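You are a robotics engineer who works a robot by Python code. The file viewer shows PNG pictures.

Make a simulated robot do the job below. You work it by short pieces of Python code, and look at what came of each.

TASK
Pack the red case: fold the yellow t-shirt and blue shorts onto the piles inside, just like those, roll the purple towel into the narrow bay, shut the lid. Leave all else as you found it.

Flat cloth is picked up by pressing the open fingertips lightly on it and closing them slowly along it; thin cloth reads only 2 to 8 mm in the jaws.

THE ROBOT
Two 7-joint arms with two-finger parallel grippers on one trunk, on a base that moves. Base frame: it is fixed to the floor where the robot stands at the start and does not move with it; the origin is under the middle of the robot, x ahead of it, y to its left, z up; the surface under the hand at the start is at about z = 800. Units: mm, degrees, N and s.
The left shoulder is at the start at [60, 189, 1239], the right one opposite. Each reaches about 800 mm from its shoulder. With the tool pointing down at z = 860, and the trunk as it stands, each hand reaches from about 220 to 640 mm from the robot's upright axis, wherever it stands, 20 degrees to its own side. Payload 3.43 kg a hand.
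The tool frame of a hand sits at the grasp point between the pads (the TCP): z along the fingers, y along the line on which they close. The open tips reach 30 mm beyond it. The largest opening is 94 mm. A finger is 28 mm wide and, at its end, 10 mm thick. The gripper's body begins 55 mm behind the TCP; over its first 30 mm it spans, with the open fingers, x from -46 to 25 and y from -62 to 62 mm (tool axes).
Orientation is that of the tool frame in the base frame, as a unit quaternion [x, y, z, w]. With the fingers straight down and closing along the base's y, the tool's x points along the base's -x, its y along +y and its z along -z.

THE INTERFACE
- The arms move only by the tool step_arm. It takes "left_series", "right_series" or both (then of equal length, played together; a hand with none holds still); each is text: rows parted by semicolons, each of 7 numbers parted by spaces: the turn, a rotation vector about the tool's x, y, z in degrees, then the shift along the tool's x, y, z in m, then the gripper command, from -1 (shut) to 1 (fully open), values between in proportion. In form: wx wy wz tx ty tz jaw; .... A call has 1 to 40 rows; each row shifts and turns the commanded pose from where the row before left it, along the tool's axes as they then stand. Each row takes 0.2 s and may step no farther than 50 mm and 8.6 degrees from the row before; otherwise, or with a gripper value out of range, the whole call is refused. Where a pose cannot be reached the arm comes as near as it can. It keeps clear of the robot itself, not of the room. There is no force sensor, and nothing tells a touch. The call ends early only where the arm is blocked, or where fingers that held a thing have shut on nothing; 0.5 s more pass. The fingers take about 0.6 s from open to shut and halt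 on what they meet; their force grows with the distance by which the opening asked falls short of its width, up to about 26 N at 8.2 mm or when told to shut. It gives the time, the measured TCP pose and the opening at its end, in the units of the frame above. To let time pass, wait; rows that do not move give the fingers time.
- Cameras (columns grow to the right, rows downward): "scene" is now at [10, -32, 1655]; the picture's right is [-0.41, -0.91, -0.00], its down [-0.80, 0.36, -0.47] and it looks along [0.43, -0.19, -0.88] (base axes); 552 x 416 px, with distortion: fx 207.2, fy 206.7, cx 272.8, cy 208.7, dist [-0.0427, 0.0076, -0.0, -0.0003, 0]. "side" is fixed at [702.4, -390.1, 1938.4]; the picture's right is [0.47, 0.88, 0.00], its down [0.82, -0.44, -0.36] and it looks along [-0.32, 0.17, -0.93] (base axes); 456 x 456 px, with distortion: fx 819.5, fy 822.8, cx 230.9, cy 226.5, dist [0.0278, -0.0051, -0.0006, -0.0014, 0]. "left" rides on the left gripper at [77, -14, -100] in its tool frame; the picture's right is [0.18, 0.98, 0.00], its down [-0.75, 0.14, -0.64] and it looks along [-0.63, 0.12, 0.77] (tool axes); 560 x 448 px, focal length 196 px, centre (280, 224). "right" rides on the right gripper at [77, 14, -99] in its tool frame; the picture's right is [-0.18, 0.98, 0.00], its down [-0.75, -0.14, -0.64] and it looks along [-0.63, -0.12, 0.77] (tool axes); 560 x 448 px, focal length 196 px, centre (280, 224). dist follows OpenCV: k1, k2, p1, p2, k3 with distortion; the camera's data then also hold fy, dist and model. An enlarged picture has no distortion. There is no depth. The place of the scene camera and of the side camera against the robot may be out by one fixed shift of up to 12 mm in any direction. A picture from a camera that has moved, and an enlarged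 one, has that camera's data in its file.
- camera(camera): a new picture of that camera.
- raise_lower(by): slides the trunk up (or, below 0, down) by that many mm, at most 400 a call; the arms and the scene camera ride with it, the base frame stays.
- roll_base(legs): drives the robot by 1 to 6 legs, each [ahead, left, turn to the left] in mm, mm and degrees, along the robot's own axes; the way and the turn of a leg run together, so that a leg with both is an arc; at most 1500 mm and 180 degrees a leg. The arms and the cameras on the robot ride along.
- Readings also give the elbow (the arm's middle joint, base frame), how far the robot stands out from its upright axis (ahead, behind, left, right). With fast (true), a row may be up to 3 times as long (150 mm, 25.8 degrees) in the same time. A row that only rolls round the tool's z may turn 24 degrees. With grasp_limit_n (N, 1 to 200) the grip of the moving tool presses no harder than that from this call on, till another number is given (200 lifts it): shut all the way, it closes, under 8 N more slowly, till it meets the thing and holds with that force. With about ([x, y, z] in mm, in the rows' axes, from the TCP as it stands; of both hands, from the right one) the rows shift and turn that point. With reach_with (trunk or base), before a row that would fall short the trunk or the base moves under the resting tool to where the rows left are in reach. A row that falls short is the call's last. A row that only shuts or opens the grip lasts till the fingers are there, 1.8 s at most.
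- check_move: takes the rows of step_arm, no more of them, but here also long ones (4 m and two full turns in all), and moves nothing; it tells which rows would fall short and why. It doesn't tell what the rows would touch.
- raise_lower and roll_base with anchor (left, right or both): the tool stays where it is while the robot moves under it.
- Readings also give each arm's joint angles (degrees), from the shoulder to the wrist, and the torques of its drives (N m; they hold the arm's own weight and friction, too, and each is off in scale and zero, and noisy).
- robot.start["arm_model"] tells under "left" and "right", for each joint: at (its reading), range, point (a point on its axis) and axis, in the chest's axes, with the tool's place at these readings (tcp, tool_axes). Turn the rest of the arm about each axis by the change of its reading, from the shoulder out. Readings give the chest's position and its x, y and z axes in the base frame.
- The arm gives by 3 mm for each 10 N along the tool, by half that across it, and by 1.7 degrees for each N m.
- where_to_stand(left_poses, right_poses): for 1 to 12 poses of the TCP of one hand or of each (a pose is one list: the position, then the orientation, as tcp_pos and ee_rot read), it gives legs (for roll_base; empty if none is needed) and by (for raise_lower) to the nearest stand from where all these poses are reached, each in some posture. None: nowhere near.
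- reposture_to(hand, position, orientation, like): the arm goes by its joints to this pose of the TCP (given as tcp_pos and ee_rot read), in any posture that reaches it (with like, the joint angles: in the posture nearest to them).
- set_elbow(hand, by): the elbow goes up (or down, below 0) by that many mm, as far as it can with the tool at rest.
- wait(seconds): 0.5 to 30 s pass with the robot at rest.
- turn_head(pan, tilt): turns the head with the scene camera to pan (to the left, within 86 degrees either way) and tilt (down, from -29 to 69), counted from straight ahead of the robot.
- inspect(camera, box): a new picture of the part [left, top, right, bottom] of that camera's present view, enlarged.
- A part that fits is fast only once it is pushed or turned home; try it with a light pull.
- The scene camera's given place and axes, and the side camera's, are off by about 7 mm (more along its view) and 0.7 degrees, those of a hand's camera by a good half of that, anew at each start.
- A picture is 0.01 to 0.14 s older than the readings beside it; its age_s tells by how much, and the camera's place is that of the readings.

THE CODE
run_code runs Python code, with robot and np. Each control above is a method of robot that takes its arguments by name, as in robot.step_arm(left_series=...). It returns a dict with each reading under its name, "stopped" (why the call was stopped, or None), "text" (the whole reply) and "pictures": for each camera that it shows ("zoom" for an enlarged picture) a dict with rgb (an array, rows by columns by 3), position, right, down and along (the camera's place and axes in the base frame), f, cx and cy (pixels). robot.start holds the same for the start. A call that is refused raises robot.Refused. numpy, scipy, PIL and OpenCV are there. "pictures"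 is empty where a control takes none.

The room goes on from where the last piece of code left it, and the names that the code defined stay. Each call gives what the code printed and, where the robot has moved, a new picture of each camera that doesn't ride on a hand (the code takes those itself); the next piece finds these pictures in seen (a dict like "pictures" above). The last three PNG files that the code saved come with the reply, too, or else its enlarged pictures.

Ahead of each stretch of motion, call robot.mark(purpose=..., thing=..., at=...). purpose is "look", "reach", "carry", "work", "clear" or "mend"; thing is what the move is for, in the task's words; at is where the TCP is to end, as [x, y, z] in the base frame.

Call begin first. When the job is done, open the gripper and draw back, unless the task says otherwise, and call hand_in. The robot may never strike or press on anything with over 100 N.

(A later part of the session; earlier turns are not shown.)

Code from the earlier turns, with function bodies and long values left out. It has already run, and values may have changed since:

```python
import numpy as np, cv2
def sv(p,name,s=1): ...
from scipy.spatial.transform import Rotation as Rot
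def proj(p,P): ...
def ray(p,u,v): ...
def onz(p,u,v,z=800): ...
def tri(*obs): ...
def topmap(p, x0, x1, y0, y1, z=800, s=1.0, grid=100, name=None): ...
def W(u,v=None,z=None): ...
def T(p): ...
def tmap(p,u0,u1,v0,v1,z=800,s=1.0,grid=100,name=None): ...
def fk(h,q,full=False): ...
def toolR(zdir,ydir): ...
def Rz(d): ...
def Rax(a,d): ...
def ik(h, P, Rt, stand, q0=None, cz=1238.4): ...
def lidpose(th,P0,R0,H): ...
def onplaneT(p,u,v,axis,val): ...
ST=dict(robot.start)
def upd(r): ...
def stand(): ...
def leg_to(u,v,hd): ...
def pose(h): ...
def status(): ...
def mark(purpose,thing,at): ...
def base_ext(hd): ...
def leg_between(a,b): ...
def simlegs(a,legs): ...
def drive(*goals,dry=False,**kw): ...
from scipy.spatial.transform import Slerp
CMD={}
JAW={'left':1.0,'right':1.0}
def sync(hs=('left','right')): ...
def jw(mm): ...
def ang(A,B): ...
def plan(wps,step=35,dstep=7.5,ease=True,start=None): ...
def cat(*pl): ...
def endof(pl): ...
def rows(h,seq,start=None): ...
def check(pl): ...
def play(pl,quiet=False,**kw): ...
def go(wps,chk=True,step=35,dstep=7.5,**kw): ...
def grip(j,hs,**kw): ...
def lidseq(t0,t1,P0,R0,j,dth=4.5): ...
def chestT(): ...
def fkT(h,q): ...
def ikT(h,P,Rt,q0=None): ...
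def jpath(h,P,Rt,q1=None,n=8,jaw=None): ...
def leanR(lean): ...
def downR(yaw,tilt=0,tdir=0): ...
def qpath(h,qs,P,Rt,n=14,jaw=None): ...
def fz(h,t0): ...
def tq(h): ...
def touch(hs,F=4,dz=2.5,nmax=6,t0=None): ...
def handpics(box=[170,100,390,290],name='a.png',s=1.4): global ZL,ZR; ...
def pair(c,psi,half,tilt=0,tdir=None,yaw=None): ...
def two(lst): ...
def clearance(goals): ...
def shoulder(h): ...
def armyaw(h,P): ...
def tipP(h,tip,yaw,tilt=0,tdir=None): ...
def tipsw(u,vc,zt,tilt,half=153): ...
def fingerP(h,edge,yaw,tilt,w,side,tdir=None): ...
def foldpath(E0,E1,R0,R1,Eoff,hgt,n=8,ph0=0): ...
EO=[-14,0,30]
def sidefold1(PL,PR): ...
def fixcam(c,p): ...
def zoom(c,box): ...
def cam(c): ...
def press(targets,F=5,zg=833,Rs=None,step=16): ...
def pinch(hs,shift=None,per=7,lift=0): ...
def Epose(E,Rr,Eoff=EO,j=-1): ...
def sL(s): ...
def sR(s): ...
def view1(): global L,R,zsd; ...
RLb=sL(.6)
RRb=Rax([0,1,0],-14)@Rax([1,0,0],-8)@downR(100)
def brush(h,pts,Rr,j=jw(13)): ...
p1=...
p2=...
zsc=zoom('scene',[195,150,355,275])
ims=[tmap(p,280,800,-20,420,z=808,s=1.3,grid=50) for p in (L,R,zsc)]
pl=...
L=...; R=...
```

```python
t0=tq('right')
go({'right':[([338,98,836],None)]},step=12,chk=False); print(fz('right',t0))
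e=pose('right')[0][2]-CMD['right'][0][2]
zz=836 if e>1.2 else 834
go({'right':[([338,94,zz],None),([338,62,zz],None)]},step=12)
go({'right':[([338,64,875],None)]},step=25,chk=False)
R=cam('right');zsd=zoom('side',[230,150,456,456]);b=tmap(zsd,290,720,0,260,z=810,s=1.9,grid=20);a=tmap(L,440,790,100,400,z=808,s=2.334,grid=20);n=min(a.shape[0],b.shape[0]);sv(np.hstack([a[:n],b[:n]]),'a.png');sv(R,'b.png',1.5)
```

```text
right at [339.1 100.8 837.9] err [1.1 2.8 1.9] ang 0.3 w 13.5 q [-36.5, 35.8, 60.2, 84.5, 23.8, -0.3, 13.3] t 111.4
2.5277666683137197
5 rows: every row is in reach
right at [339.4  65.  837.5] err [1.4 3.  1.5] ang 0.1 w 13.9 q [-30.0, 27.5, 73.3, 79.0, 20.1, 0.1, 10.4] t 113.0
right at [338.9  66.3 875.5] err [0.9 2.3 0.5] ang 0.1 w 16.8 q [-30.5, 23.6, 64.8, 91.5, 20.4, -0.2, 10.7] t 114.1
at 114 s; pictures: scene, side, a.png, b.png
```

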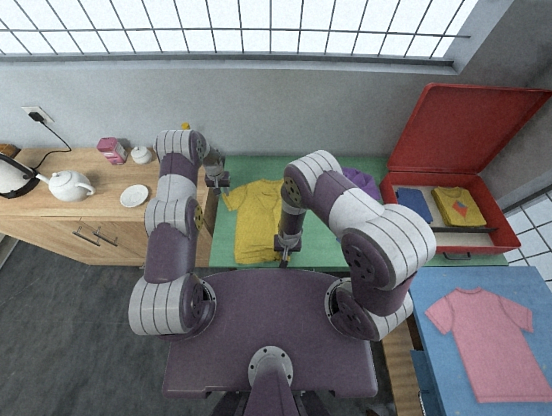

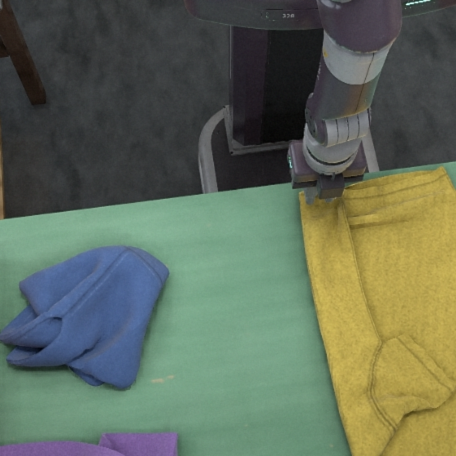

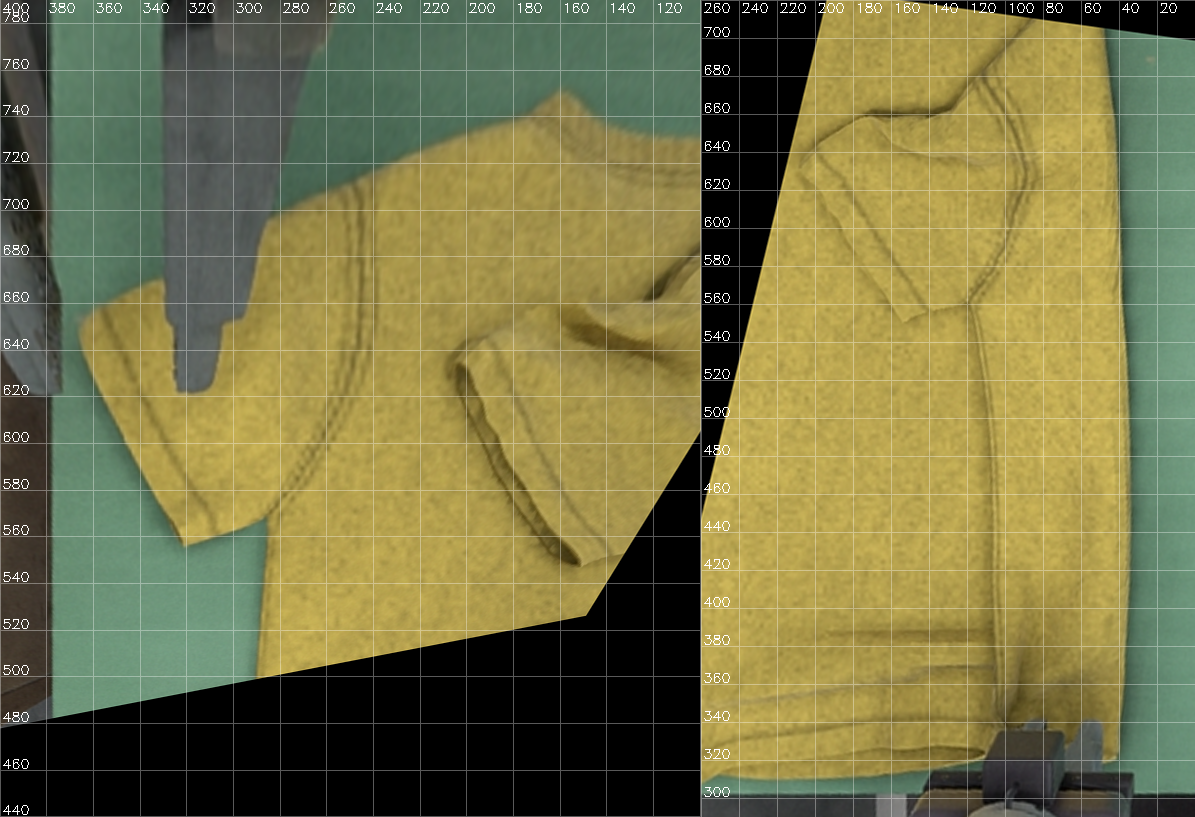

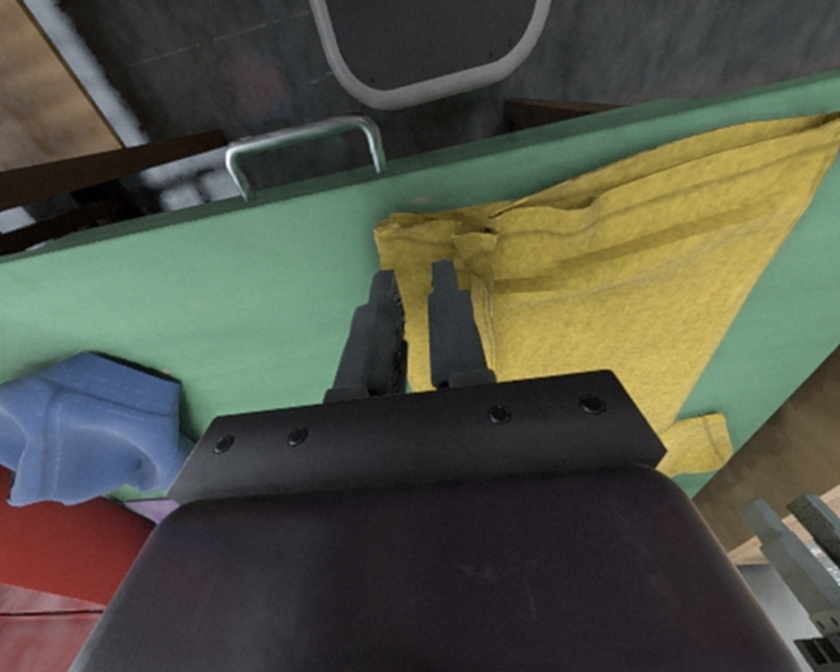

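```python
RLs=downR(25);RRs=downR(-90)
pre=plan({'left':[([620,340,885],downR(12),jw(32)),([642,333,862],RLs,jw(32))],'right':[([345,170,890],downR(-45),jw(30)),([346,274,862],RRs,jw(40))]},step=40,dstep=8.3)
RLe=Rax([0,1,0],-16)@downR(-25);RRe=Rax([1,0,0],68)@RRs
print(RLe[:,2].round(2).tolist(),RRe[:,2].round(2).tolist(),RRe[:,0].round(2).tolist())
def sidefold2(PL,PR,EL,ER):
    return {'left':foldpath(PL+RLs@[0,0,30],EL,RLs,RLe,[0,0,30],78),'right':foldpath(PR+RRs@EO,ER,RRs,RRe,EO,30)}
PL=np.array([642,333,833.]);PR=np.array([346,274,836.])
st={'left':(PL,RLs,-1),'right':(PR,RRs,-1)}
fp=plan(sidefold2(PL,PR,[655,120,824],[346,186,826]),step=22,dstep=6,start=st)
if check(cat(pre,{h:[st[h]] for h in st},fp)):
    mark('reach','yellow t-shirt',PL);play(pre)
    L=cam('left');R=cam('right')
    a=tmap(L,550,710,240,400,z=805,s=4,grid=20);b=tmap(R,290,450,190,350,z=807,s=4,grid=20);sv(np.hstack([a,b]),'b.png');sv(np.hstack([L['rgb'],R['rgb']]),'a.png',1.5)
```

```text
[0.28, 0.0, -0.96] [0.0, 0.93, -0.37] [-0.0, 0.37, 0.93]
29 rows: left hand would fall short: row 14 (row 14: the arm would meet the other arm; short by 22.0 mm and 0.0 degrees; another posture of the arm reaches the last pose; with reach_with the robot looks for a place from which the rows are in reach)
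right hand would fall short: row 27, 28 (row 27: joint 3, 6 at its end (1 is at the shoulder); short by 6.0 mm and 4.0 degrees; another posture of the arm reaches the last pose; with reach_with the robot looks for a place from which the rows are in reach)
at 114 s; pictures: scene, side
```

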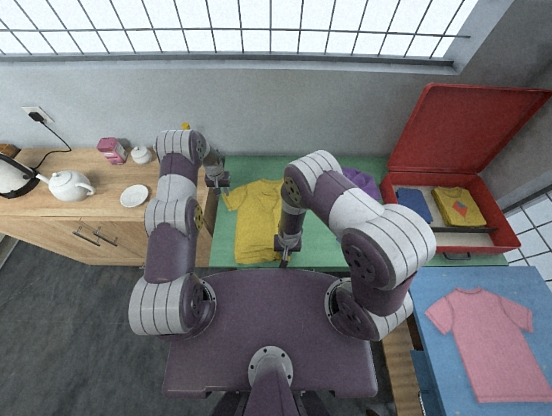

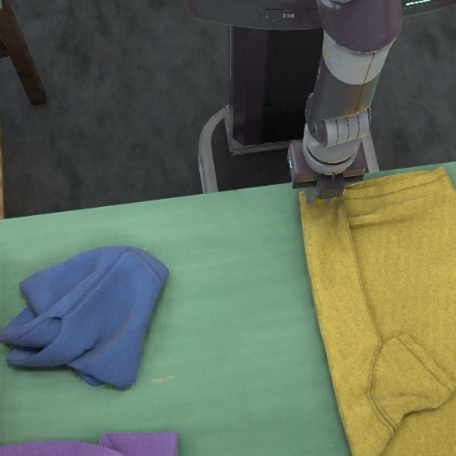

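```python
def sidefold2(PL,PR,EL,ER):
    EL0=PL+RLs@[0,0,30];ER0=PR+RRs@EO;EL=np.array(EL,float);ER=np.array(ER,float);sl=Slerp([0,1],Rot.from_matrix([RLs,RLe]));out={'left':[],'right':[]}
    for fl,hl,fr,hr,tau,td in [(0.03,22,0.08,12,14,55),(0.12,48,0.25,24,28,56),(0.3,70,0.48,30,42,68),(0.55,78,0.7,27,53,80),(0.8,55,0.9,15,62,87),(1,0,1,0,68,90)]:
        out['left'].append(Epose(EL0+(EL-EL0)*fl+[0,0,hl],sl(fl).as_matrix(),[0,0,30]))
        out['right'].append(Epose(ER0+(ER-ER0)*fr+[0,0,hr],downR(-90,tau,td)))
    return out
fp=plan(sidefold2(PL,PR,[655,120,824],[346,186,826]),step=22,dstep=6,start=st)
if check(cat(pre,{h:[st[h]] for h in st},fp)):
    mark('reach','yellow t-shirt',PL);play(pre)
    L=cam('left');R=cam('right')
    a=tmap(L,550,710,240,400,z=805,s=4,grid=20);b=tmap(R,290,450,190,350,z=807,s=4,grid=20);sv(np.hstack([a,b]),'b.png');sv(np.hstack([L['rgb'],R['rgb']]),'a.png',1.5)
```

```text
31 rows: left hand would fall short: row 14 (row 14: the arm would meet the other arm; short by 22.0 mm and 0.0 degrees; another posture of the arm reaches the last pose; with reach_with the robot looks for a place from which the rows are in reach)
at 114 s; pictures: scene, side
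```

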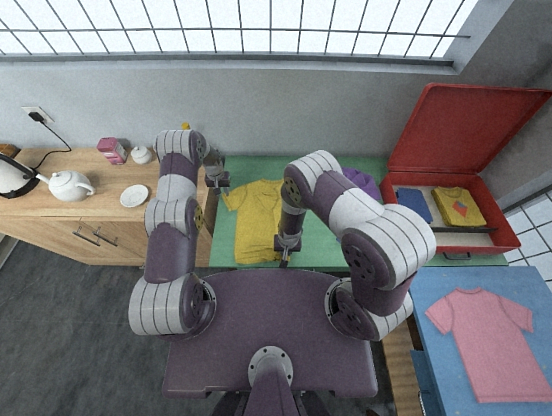

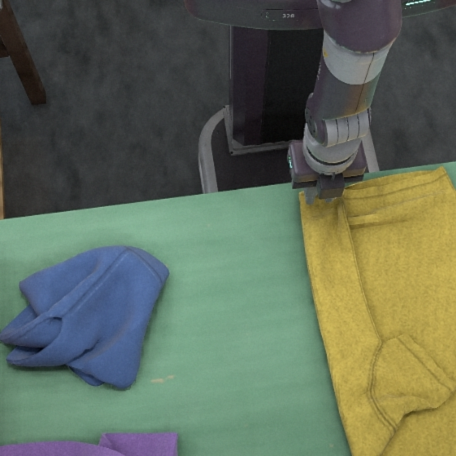

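```python
print(len(pre['left']))
for tl,tr in [(0,0),(6,0),(0,6),(5,5),(10,0)]:
    RLs=downR(25,tl,0);RRs=downR(-90,tr,56)
    PL=np.array([642,333,803.])-30*RLs[:,2];PR=np.array([346,274,806.])-30*RRs[:,2]
    pre=plan({'left':[([620,340,885],downR(12,tl/2,0),jw(32)),(PL+[0,0,29],RLs,jw(32))],'right':[([345,170,890],downR(-45,tr/2,45),jw(30)),(PR+[0,0,26],RRs,jw(40))]},step=40,dstep=8.3)
    st={'left':(PL,RLs,-1),'right':(PR,RRs,-1)}
    dn=plan({h:[st[h]] for h in st},step=12,start=endof(pre))
    fp=plan(sidefold2(PL,PR,[655,120,824],[346,186,826]),step=22,dstep=6,start=st)
    print(tl,tr,len(pre['left']),len(dn['left']));check(cat(pre,dn,fp))
```

```text
13
0 0 13 4
34 rows: every row is in reach
6 0 13 4
34 rows: every row is in reach
0 6 13 4
33 rows: every row is in reach
5 5 13 4
33 rows: every row is in reach
10 0 13 4
34 rows: every row is in reach
at 114 s; pictures: scene, side
```

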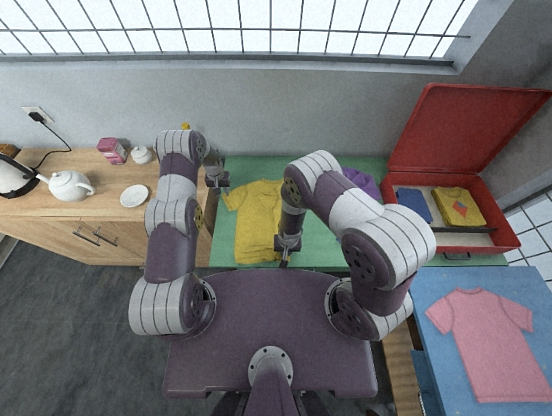

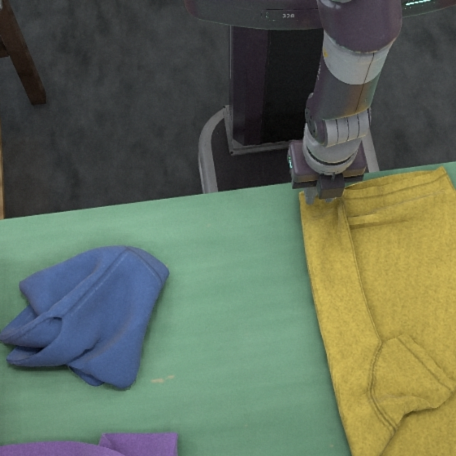

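```python
RLs=downR(25);RRs=downR(-90,3,56)
pre=plan({'left':[([620,340,885],downR(12),jw(32)),([642,333,862],RLs,jw(32))],'right':[([345,170,890],downR(-45,2,45),jw(30)),([345,272,862],RRs,jw(40))]},step=40,dstep=8.3)
mark('reach','yellow t-shirt',[642,333,833]);play(pre)
L=cam('left');R=cam('right')
a=tmap(L,550,710,240,400,z=805,s=4,grid=20);b=tmap(R,290,450,190,350,z=807,s=4,grid=20);sv(np.hstack([a,b]),'b.png');sv(np.hstack([L['rgb'],R['rgb']]),'a.png',1.5)
```

```text
STOPPED: stopped in row 13 (left hand): the arm was blocked (arm near the other arm); the commanded pose is now the measured one
t: 118.9
left_tcp_pos: [716.0, 94.0, 863.1]
left_ee_rot: [-0.036, 0.999, 0.0, -0.001]
left_gripper_width: 30.4
left_joint angles: [1.9, 96.2, -27.4, 68.2, -0.1, 43.0, 21.7]
left_joint torques: [-0.21, -16.94, -10.79, -4.22, 0.02, 0.04, -0.22]
left_elbow: [514.1, 157.0, 1243.9]
right_tcp_pos: [417.6, 134.7, 864.6]
right_ee_rot: [0.808, 0.589, 0.025, -0.002]
right_gripper_width: 38.9
right_joint angles: [-55.0, 72.5, -10.7, 106.4, 1.5, 8.8, 141.8]
right_joint torques: [0.61, -15.14, -7.76, -2.08, 0.0, -0.17, -0.08]
right_elbow: [335.0, 76.2, 1328.1]
left joints allow a turn about the tool's z of: [190.0, -150.0]
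right joints allow a turn about the tool's z of: [30.0, -310.0]
trunk travel left (down, up): [-808.0, 182.0]
robot x, y, heading: [89.8, 95.5, -19.4]
stands out: [640.0, 260.0, 260.0, 280.0]
chest position: [94.0, 95.6, 1235.6]
chest axes: [[0.9429, -0.333, -0.0021], [0.3329, 0.9429, -0.0012], [0.0024, 0.0004, 1.0]]
head pan, tilt: [-0.1, 59.9]
stopped in row 13 (left hand): the arm was blocked (arm near the other arm); the commanded pose is now the measured one
Traceback (most recent call last):
  File "code66", line 4, in <module>
    mark('reach','yellow t-shirt',[642,333,833]);play(pre)
                                                 ~~~~^^^^^
  File "code19", line 52, in play
    raise RuntimeError('stopped')
RuntimeError: stopped
at 119 s; pictures: scene, side
```

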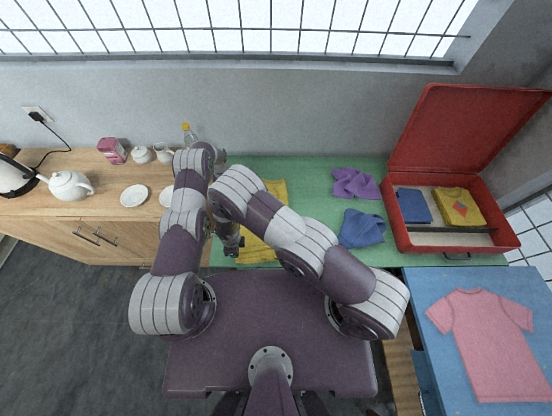

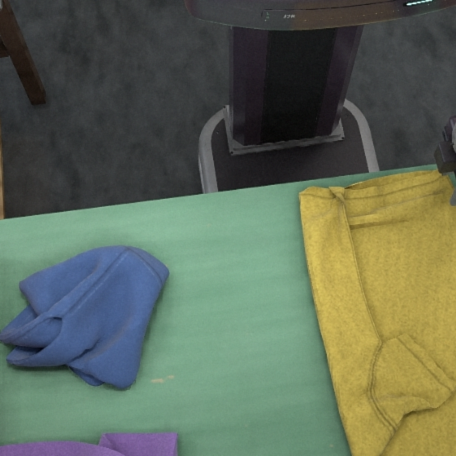

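```python
upd(robot.set_elbow(hand='right',by=-35));status();print(T(ST['right_elbow']))
L=cam('left');R=cam('right')
a=tmap(L,550,710,240,400,z=805,s=4,grid=20);b=tmap(R,290,450,190,350,z=807,s=4,grid=20);sv(np.hstack([a,b]),'b.png');sv(np.hstack([L['rgb'],R['rgb']]),'a.png',1.5)
```

```text
t 120.5 stand [ 51.7 120.5   0.6] chest z 1235.6
left [640.6 333.3 863.1] z [-0.0, -0.0, -1.0] y [-0.41, 0.91, 0.0] w 30.4 q [1.9, 96.2, -27.4, 68.2, 0.0, 43.0, 21.7]
right [346.4 269.4 864.6] z [0.02, 0.04, -1.0] y [1.0, 0.04, 0.03] w 38.9 q [-55.0, 72.5, -10.7, 106.4, 1.5, 8.8, 141.8]
[ 288.7  186.2 1328.1]
at 121 s; pictures: scene, side, b.png, a.png
```

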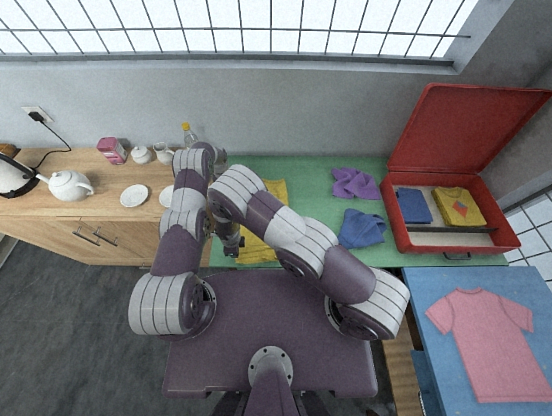

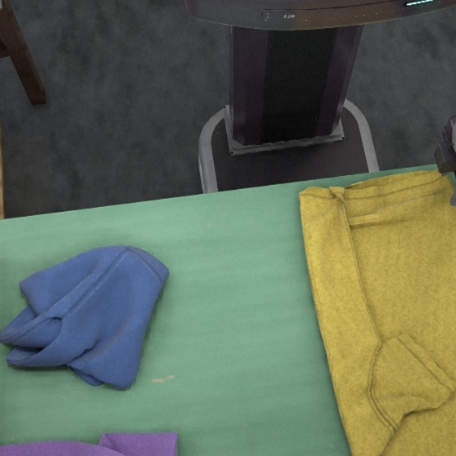

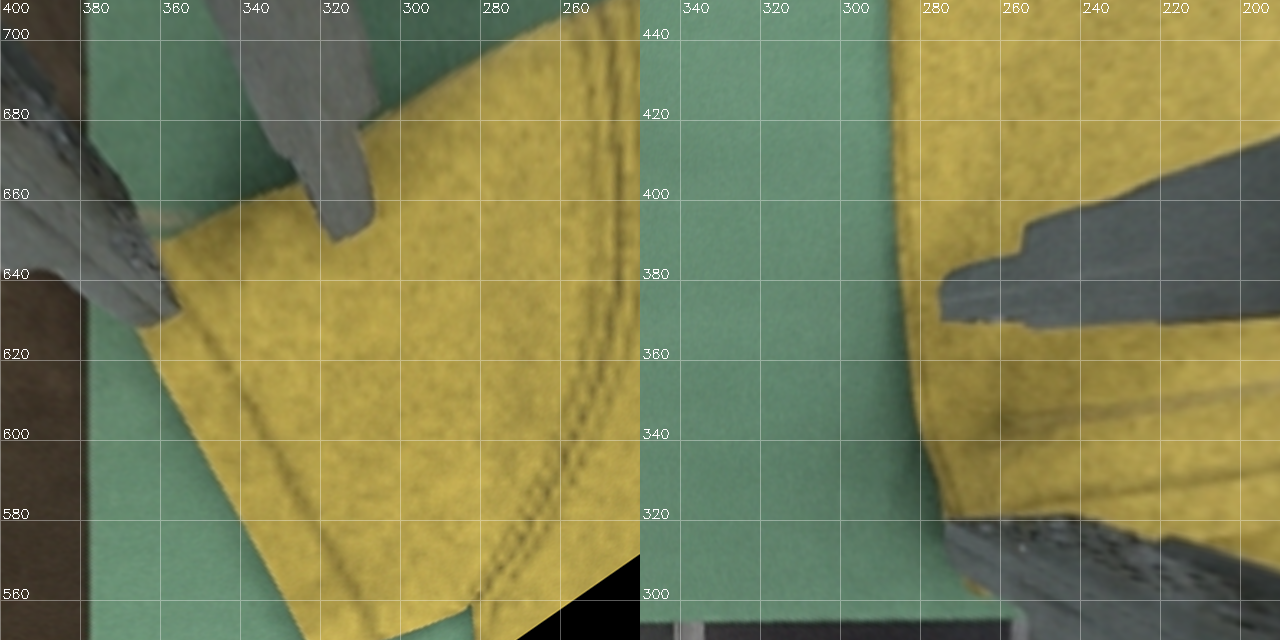

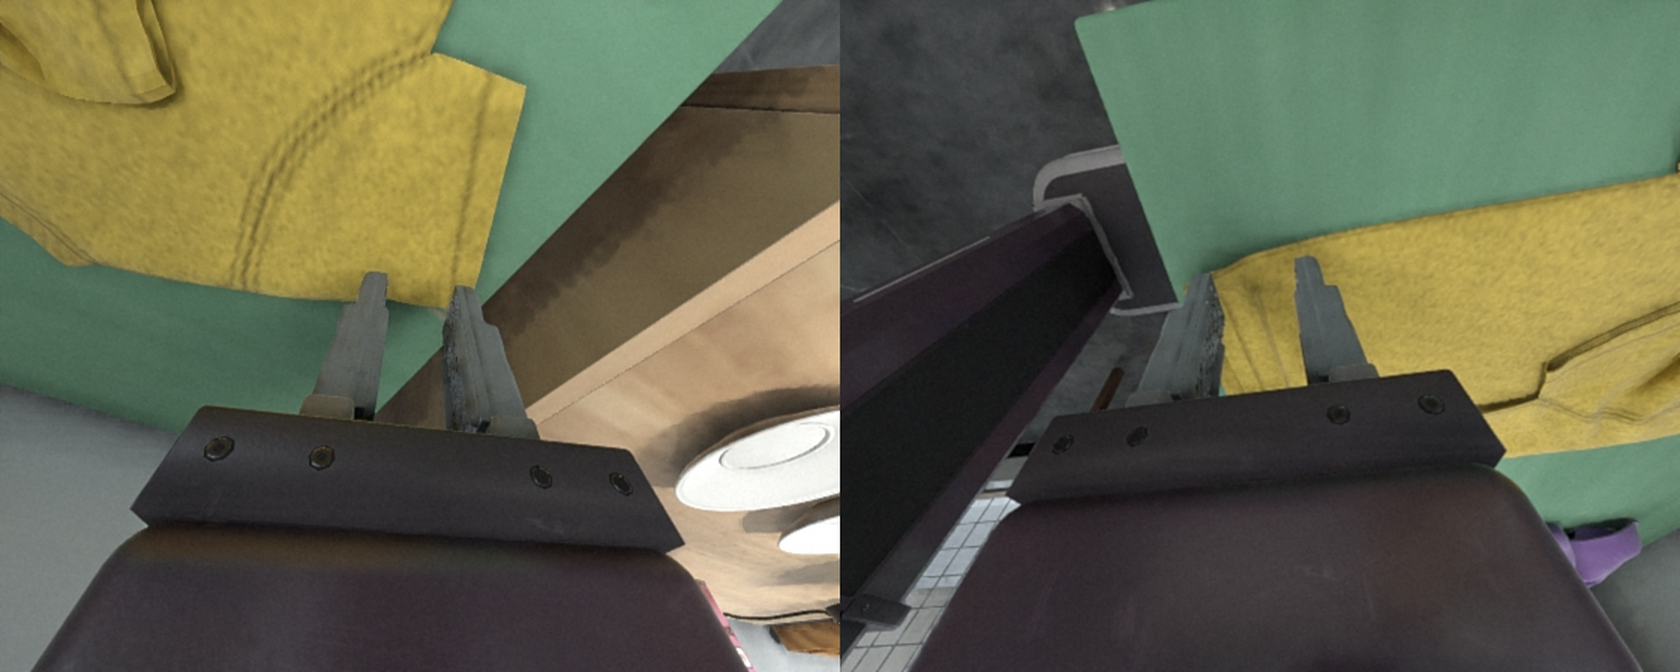

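```python
sync();JAW['left']=jw(32);JAW['right']=jw(40)
RLs=downR(27,3,27);RRs=downR(-90,9,90)
n_=np.array([-np.sin(np.radians(27)),np.cos(np.radians(27)),0])
edge=np.array([622,363,0]);cL=edge-24*n_;print(cL)
pl=plan({'left':[([cL[0],cL[1],852],RLs),([cL[0],cL[1],838],RLs)],'right':[([343,265,858],RRs),([342,266,843],RRs)]},step=12,dstep=4)
if check(pl):
    mark('reach','yellow t-shirt',[cL[0],cL[1],832]);play(pl)
    press({'left':cL[:2],'right':(342,266)},zg={'left':830,'right':835})
```

```text
[632.9 341.6   0. ]
5 rows: every row is in reach
left at [633.1 341.4 837.8] err [ 0.2 -0.2 -0.2] ang 0.4 w 30.4 q [2.2, 96.8, -26.2, 71.7, -2.5, 35.1, 26.1] t 122.4
right at [342.6 266.3 843.6] err [0.6 0.3 0.6] ang 0.4 w 38.9 q [-52.6, 61.4, 17.3, 92.6, 73.5, 5.5, 69.8] t 122.4
{'left': 'cmd 830.0 err 2.8 F 4.1', 'right': 'cmd 835.0 err 1.8 F 3.8'}
{'left': 'cmd 830.0 err 2.7 F 4.6', 'right': 'cmd 833.5 err 3.0 F 7.2'}
at 123 s; pictures: scene, side
```

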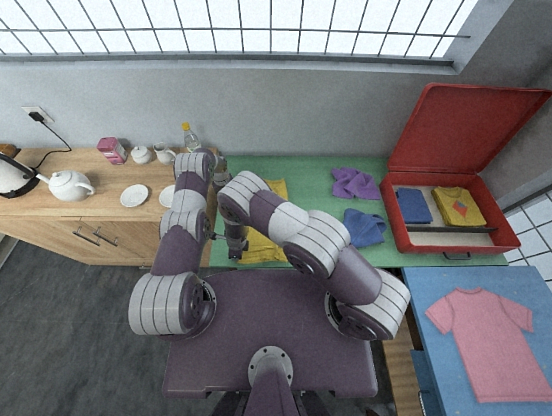

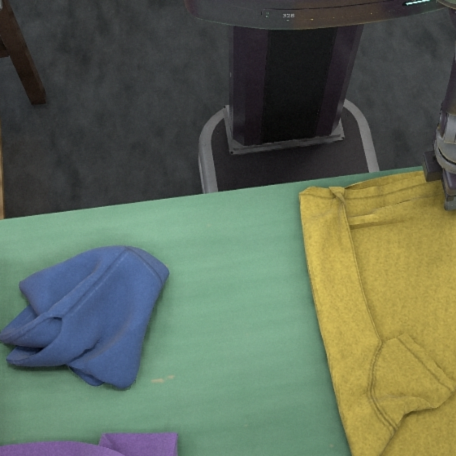

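```python
pinch(['left','right'],shift={'left':-8*n_,'right':[8,0,0]})
handpics()
RLe=Rax([0,1,0],-16)@downR(-27)
def sidefold2(EL,ER,tab):
    EL0=CMD['left'][0]+RLs@[0,0,30]+[0,0,3];ER0=CMD['right'][0]+RRs@EO+[0,0,3];EL=np.array(EL,float);ER=np.array(ER,float);sl=Slerp([0,1],Rot.from_matrix([RLs,RLe]));out={'left':[],'right':[]}
    print(EL0,ER0)
    for (fl,hl,fr,hr),(tau,td) in zip([(0.03,22,0.08,12),(0.12,48,0.25,24),(0.3,70,0.48,30),(0.55,78,0.7,27),(0.8,55,0.9,15),(1,0,1,0)],tab):
        out['left'].append(Epose(EL0+(EL-EL0)*fl+[0,0,hl],sl(fl).as_matrix(),[0,0,30]))
        out['right'].append(Epose(ER0+(ER-ER0)*fr+[0,0,hr],downR(-90,tau,td)))
    return out
for tab in ([(16,55),(28,52),(42,68),(53,80),(62,87),(68,90)],[(18,90),(28,90),(42,90),(53,90),(62,90),(68,90)]):
    check(plan(sidefold2([650,116,824],[343,186,826],tab),step=20,dstep=5))
```

```text
left at [636.2 335.  832.6] err [-0.3  0.5  2.6] ang 0.4 w 4.3 q [1.5, 98.2, -25.7, 68.9, -2.6, 35.7, 26.7] t 124.7
right at [348.8 266.6 836.4] err [-1.2  0.6  2.9] ang 0.4 w 4.0 q [-51.6, 64.8, 13.5, 92.8, 71.2, 5.9, 71.6] t 124.7
[637.9 335.2 803. ] [350.  256.9 804.7]
19 rows: every row is in reach
[637.9 335.2 803. ] [350.  256.9 804.7]
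17 rows: right hand would fall short: row 12, 13, 14, 15, 17 (row 12: joint 3, 6 at its end (1 is at the shoulder); short by 7.0 mm and 3.0 degrees; another posture of the arm reaches the last pose; with reach_with the robot looks for a place from which the rows are in reach)
at 125 s; pictures: scene, side, a.png
```

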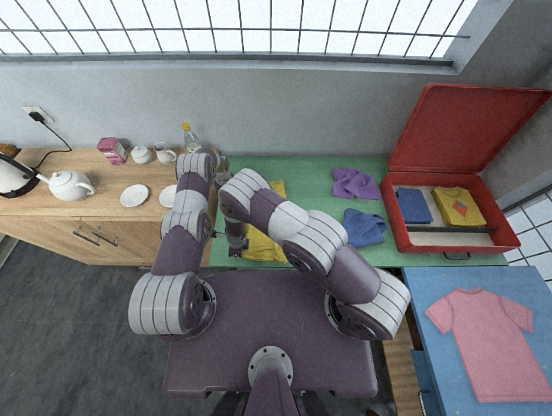

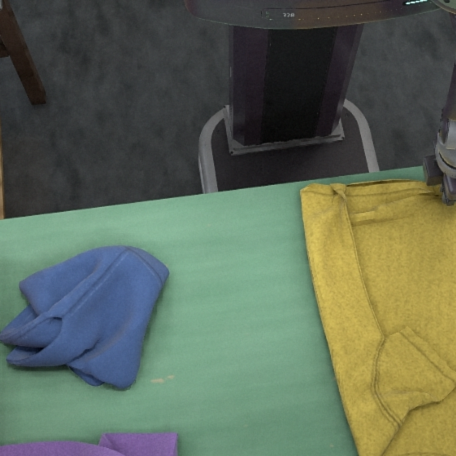

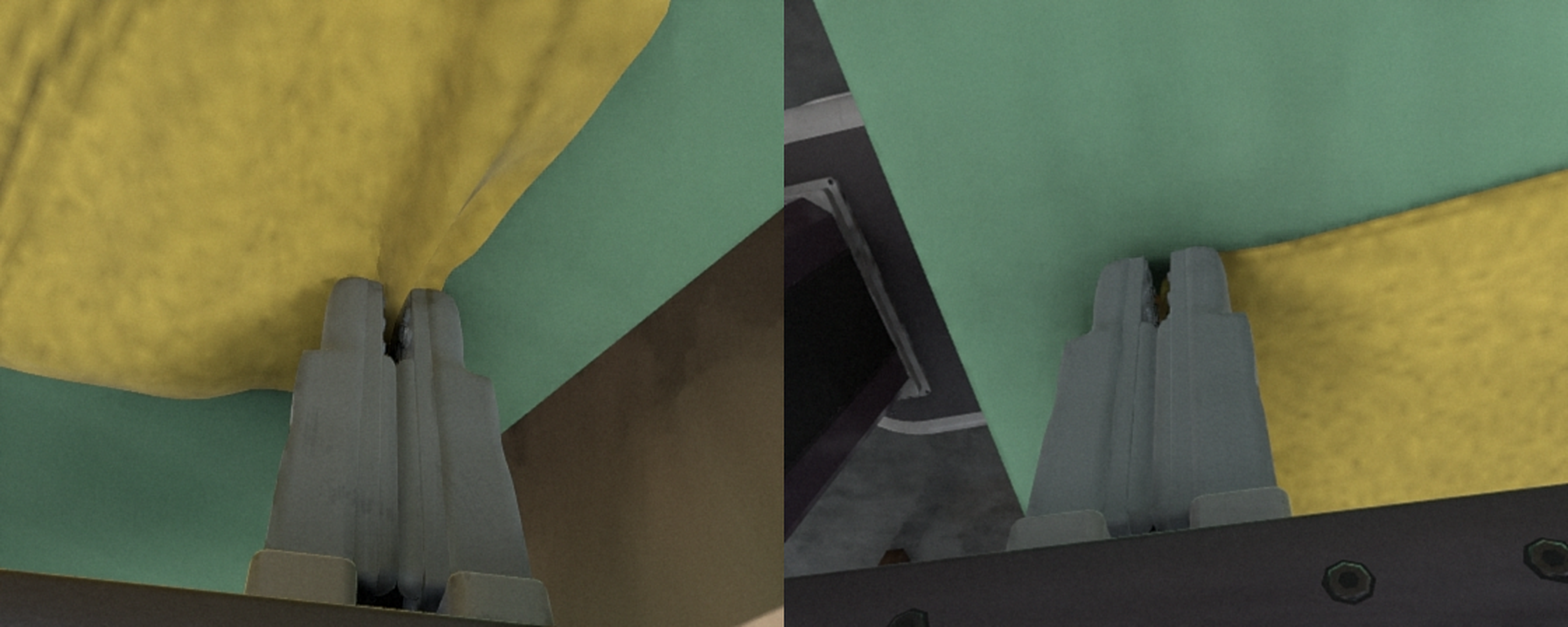

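```python
fp=plan(sidefold2([648,118,824],[343,188,826],[(16,55),(28,52),(42,68),(53,80),(62,87),(68,90)]),step=20,dstep=5)
mark('work','yellow t-shirt',fp['left'][-1][0]);play(fp)
def view2(z=810):
    global L,R,zsc,zsd
    L=cam('left');R=cam('right');zsc=zoom('scene',[215,160,325,275]);zsd=zoom('side',[230,150,456,456])
    ims=[tmap(p,290,780,10,300,z=z,s=1.5,grid=50) for p in (L,R,zsc,zsd)];sv(np.hstack(ims),'a.png');sv(np.hstack([L['rgb'],R['rgb']]),'b.png',1.5)
view2()
```

```text
[637.9 335.2 803. ] [350.  256.9 804.7]
left at [640.  118.1 852.2] err [ 0.3  0.1 -0.6] ang 0.3 w 3.6 q [-22.7, 93.4, -23.5, 73.6, -15.7, 22.3, 9.2] t 131.2
right at [343.1 165.3 850.6] err [ 0.1 -0.1  0.4] ang 0.3 w 4.0 q [-10.3, 55.2, 72.8, 60.2, -75.8, -69.8, 171.2] t 131.2
at 131 s; pictures: scene, side, a.png, b.png
```

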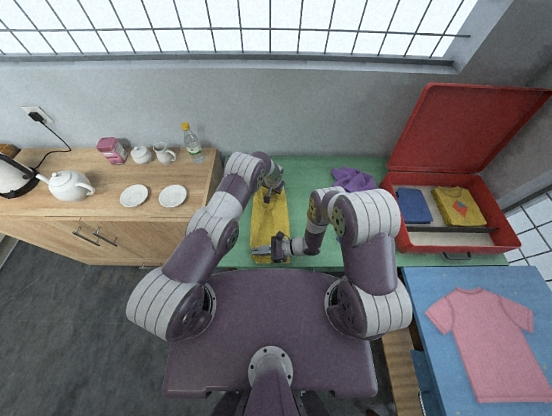

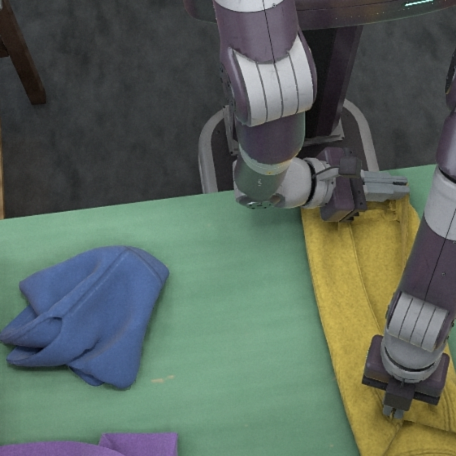

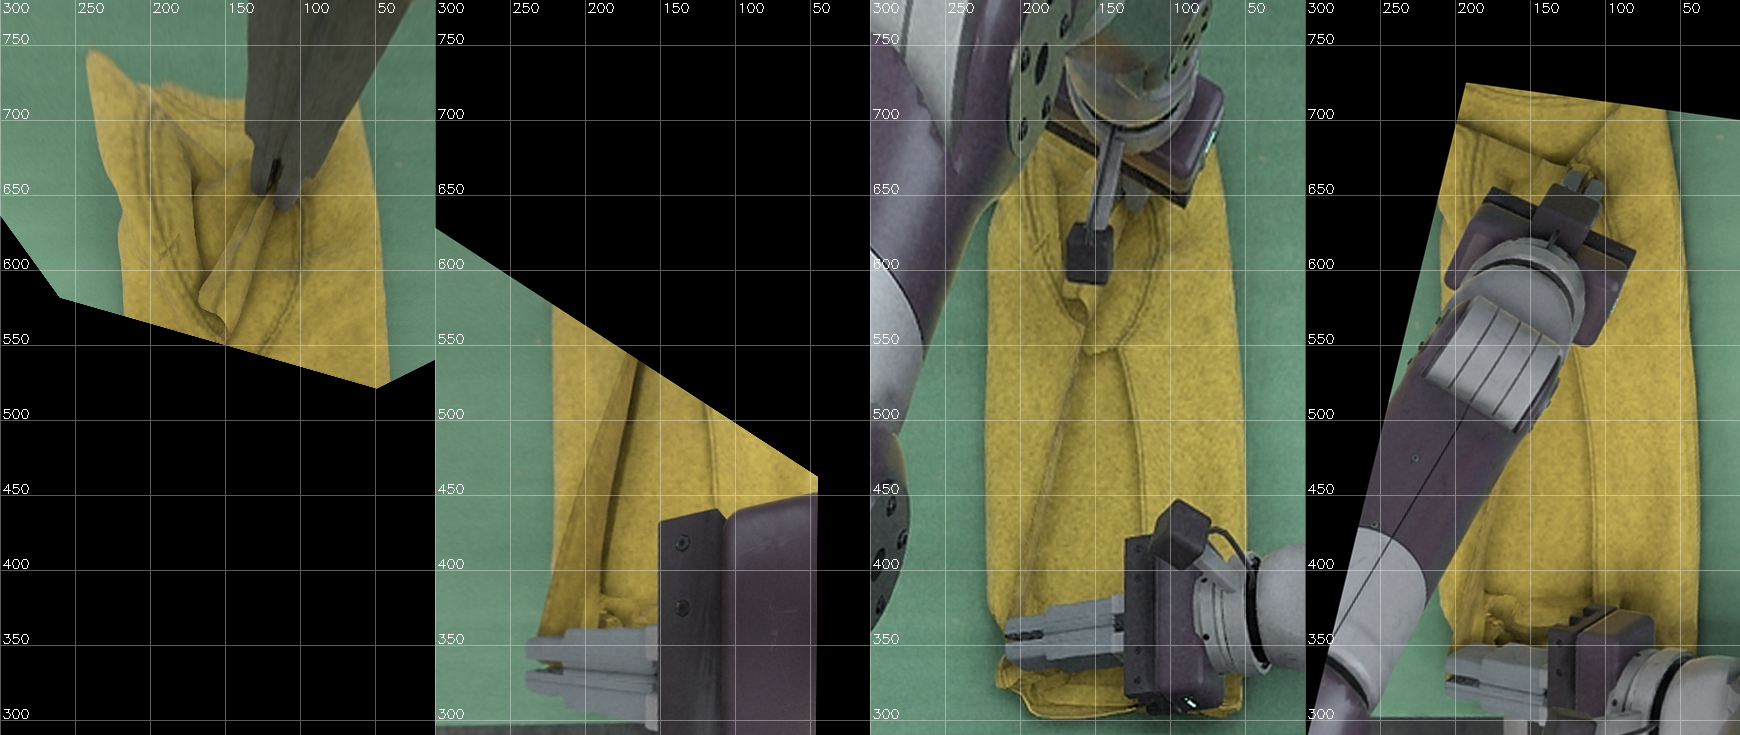

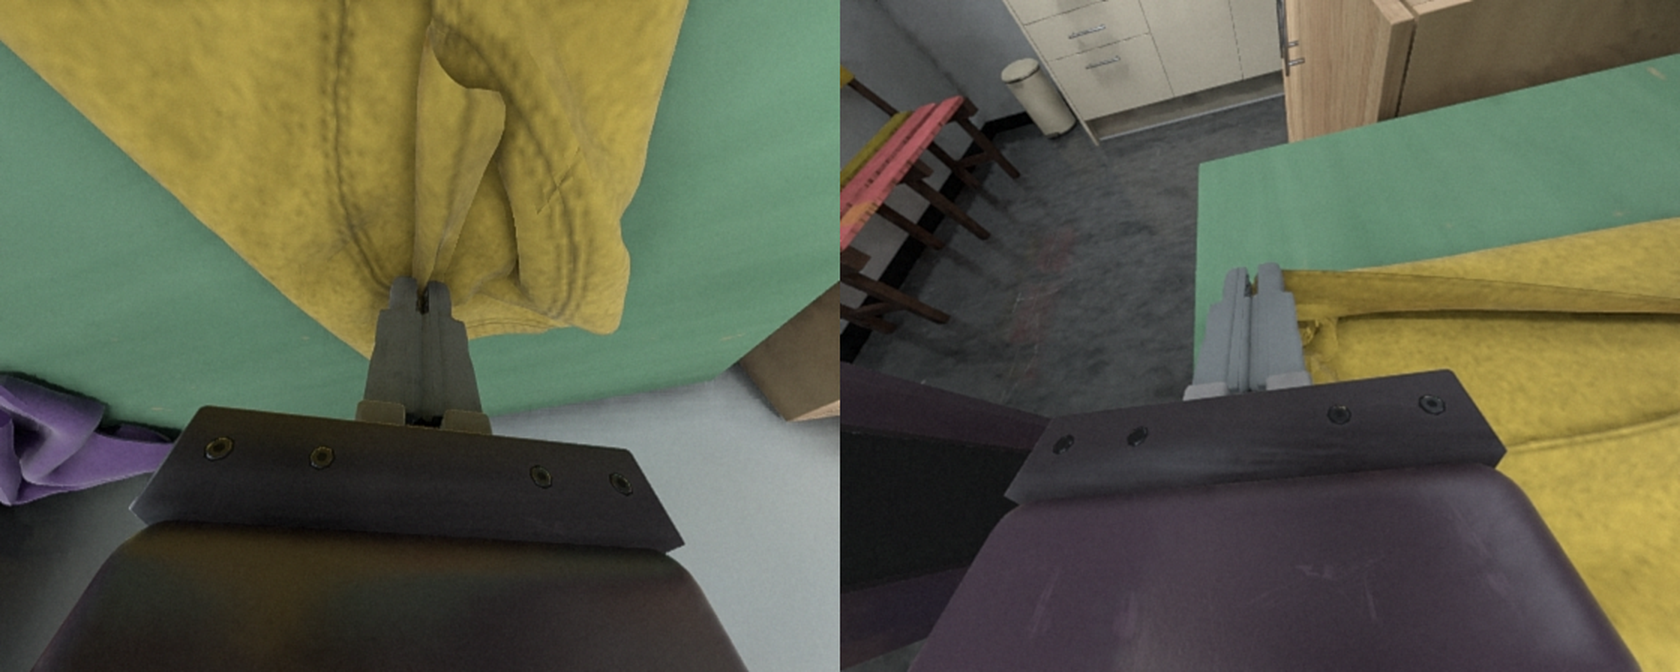

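```python
PL,RLc=CMD['left'];PR,RRc=CMD['right']
p1=plan({'left':[(PL+[-8,-16,0],RLc)],'right':[(PR+[-3,-9,0],RRc)]},step=10)
e=endof(p1)
p2={'left':[(e['left'][0],RLc,jw(18)),(e['left'][0]+[0,-2,2],RLc,jw(30))],'right':[(e['right'][0],RRc,jw(18)),(e['right'][0]+[0,-6,0],RRc,jw(32))]}
p3=plan({'left':[(e['left'][0]+[-3,-6,10],RLc)],'right':[(e['right'][0]+[0,-45,12],downR(-90,62,88))]},step=14,start=endof(p2))
pl=cat(p1,p2,p3)
if check(pl):
    mark('clear','yellow t-shirt',p3['left'][-1][0]);play(pl);view2()
```

```text
10 rows: every row is in reach
left at [629.9  95.8 862.1] err [ 1.2 -0.2 -0.7] ang 0.3 w 29.7 q [-25.5, 91.7, -23.5, 75.3, -17.4, 22.9, 13.4] t 133.9
right at [339.8 111.1 862.3] err [-0.2 -0.3  0.1] ang 0.2 w 32.0 q [0.9, 46.5, 75.2, 69.0, -82.6, -62.8, 166.0] t 133.9
at 134 s; pictures: scene, side, a.png, b.png
```

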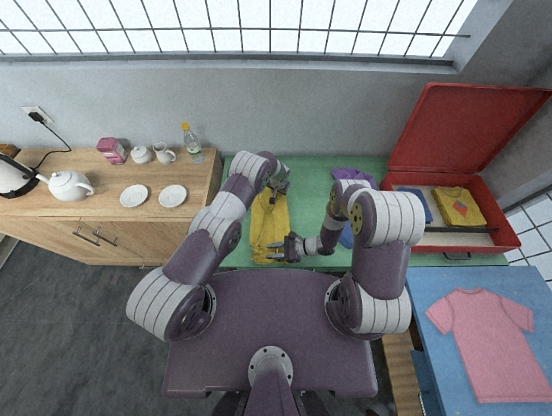

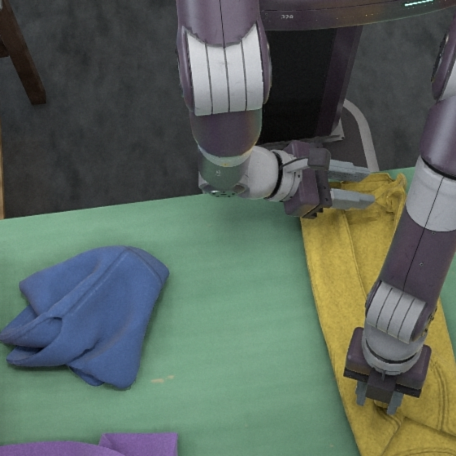

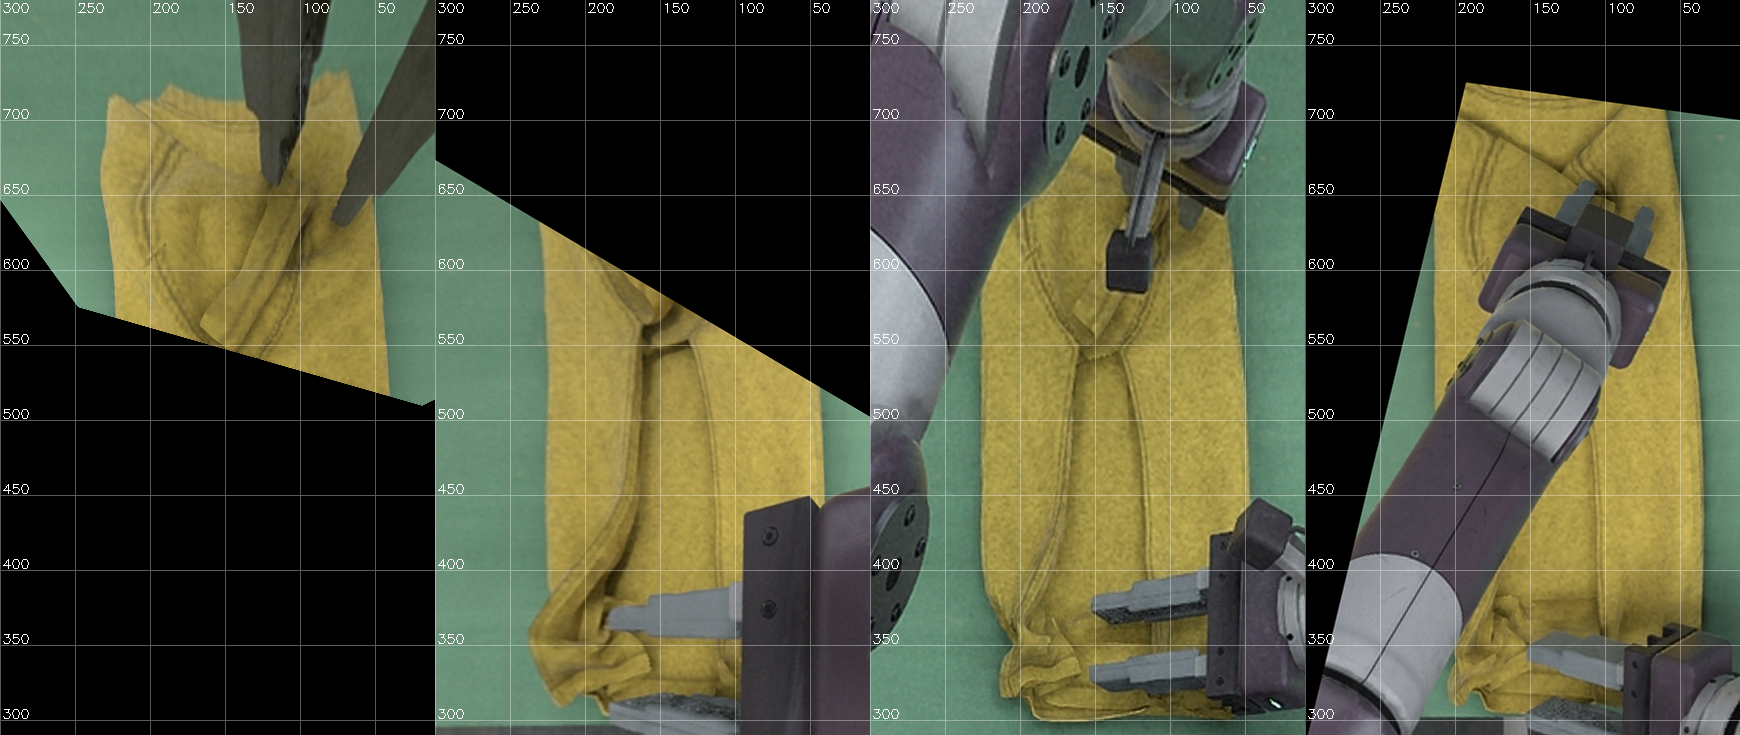

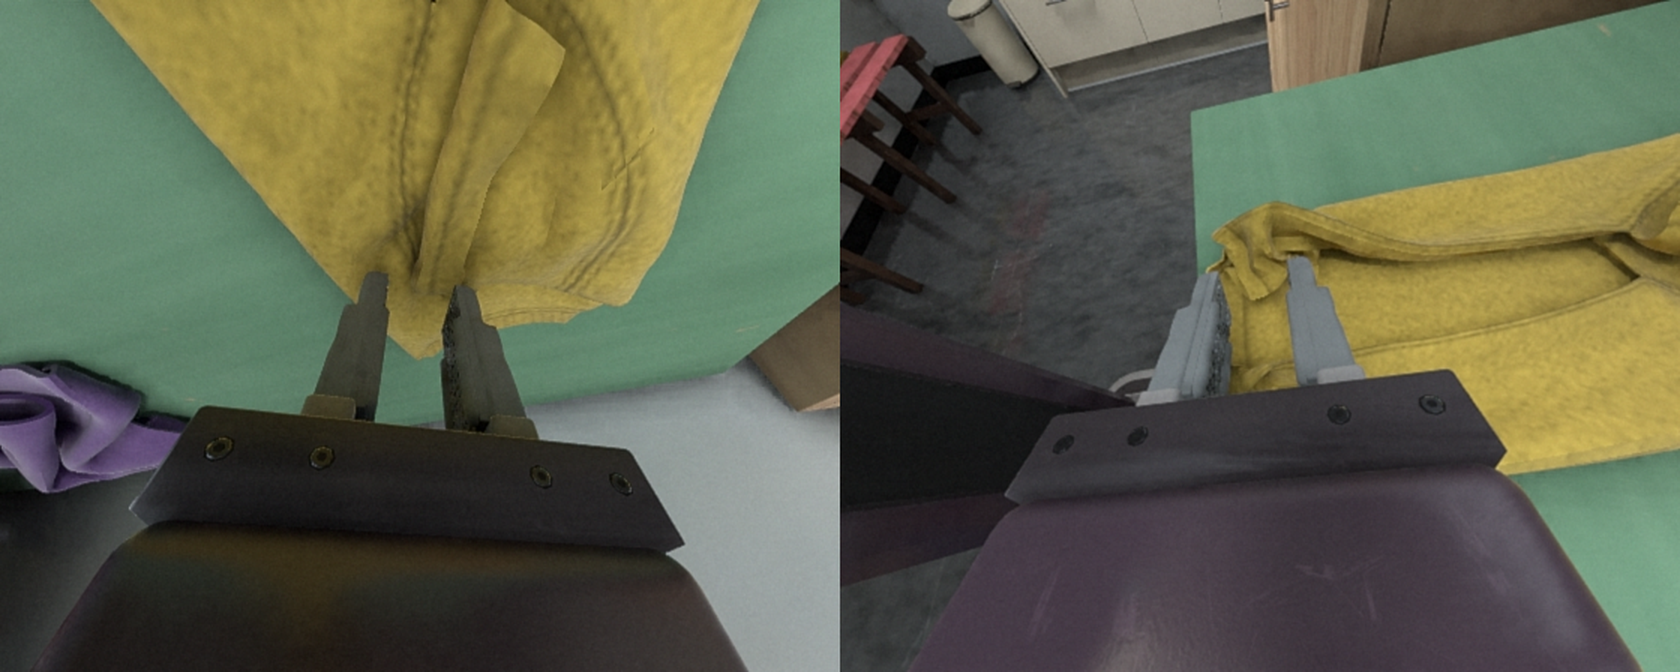

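```python
ZR=zoom('right',[225,110,375,230]);sv(ZR,'a.png',1.5)
zs=zoom('side',[345,150,435,240]);sv(zs,'b.png',1.6)
zc=zoom('scene',[243,240,283,270]);sv(zc,'c.png',1.5)
```

```text
at 134 s; pictures: a.png, b.png, c.png
```

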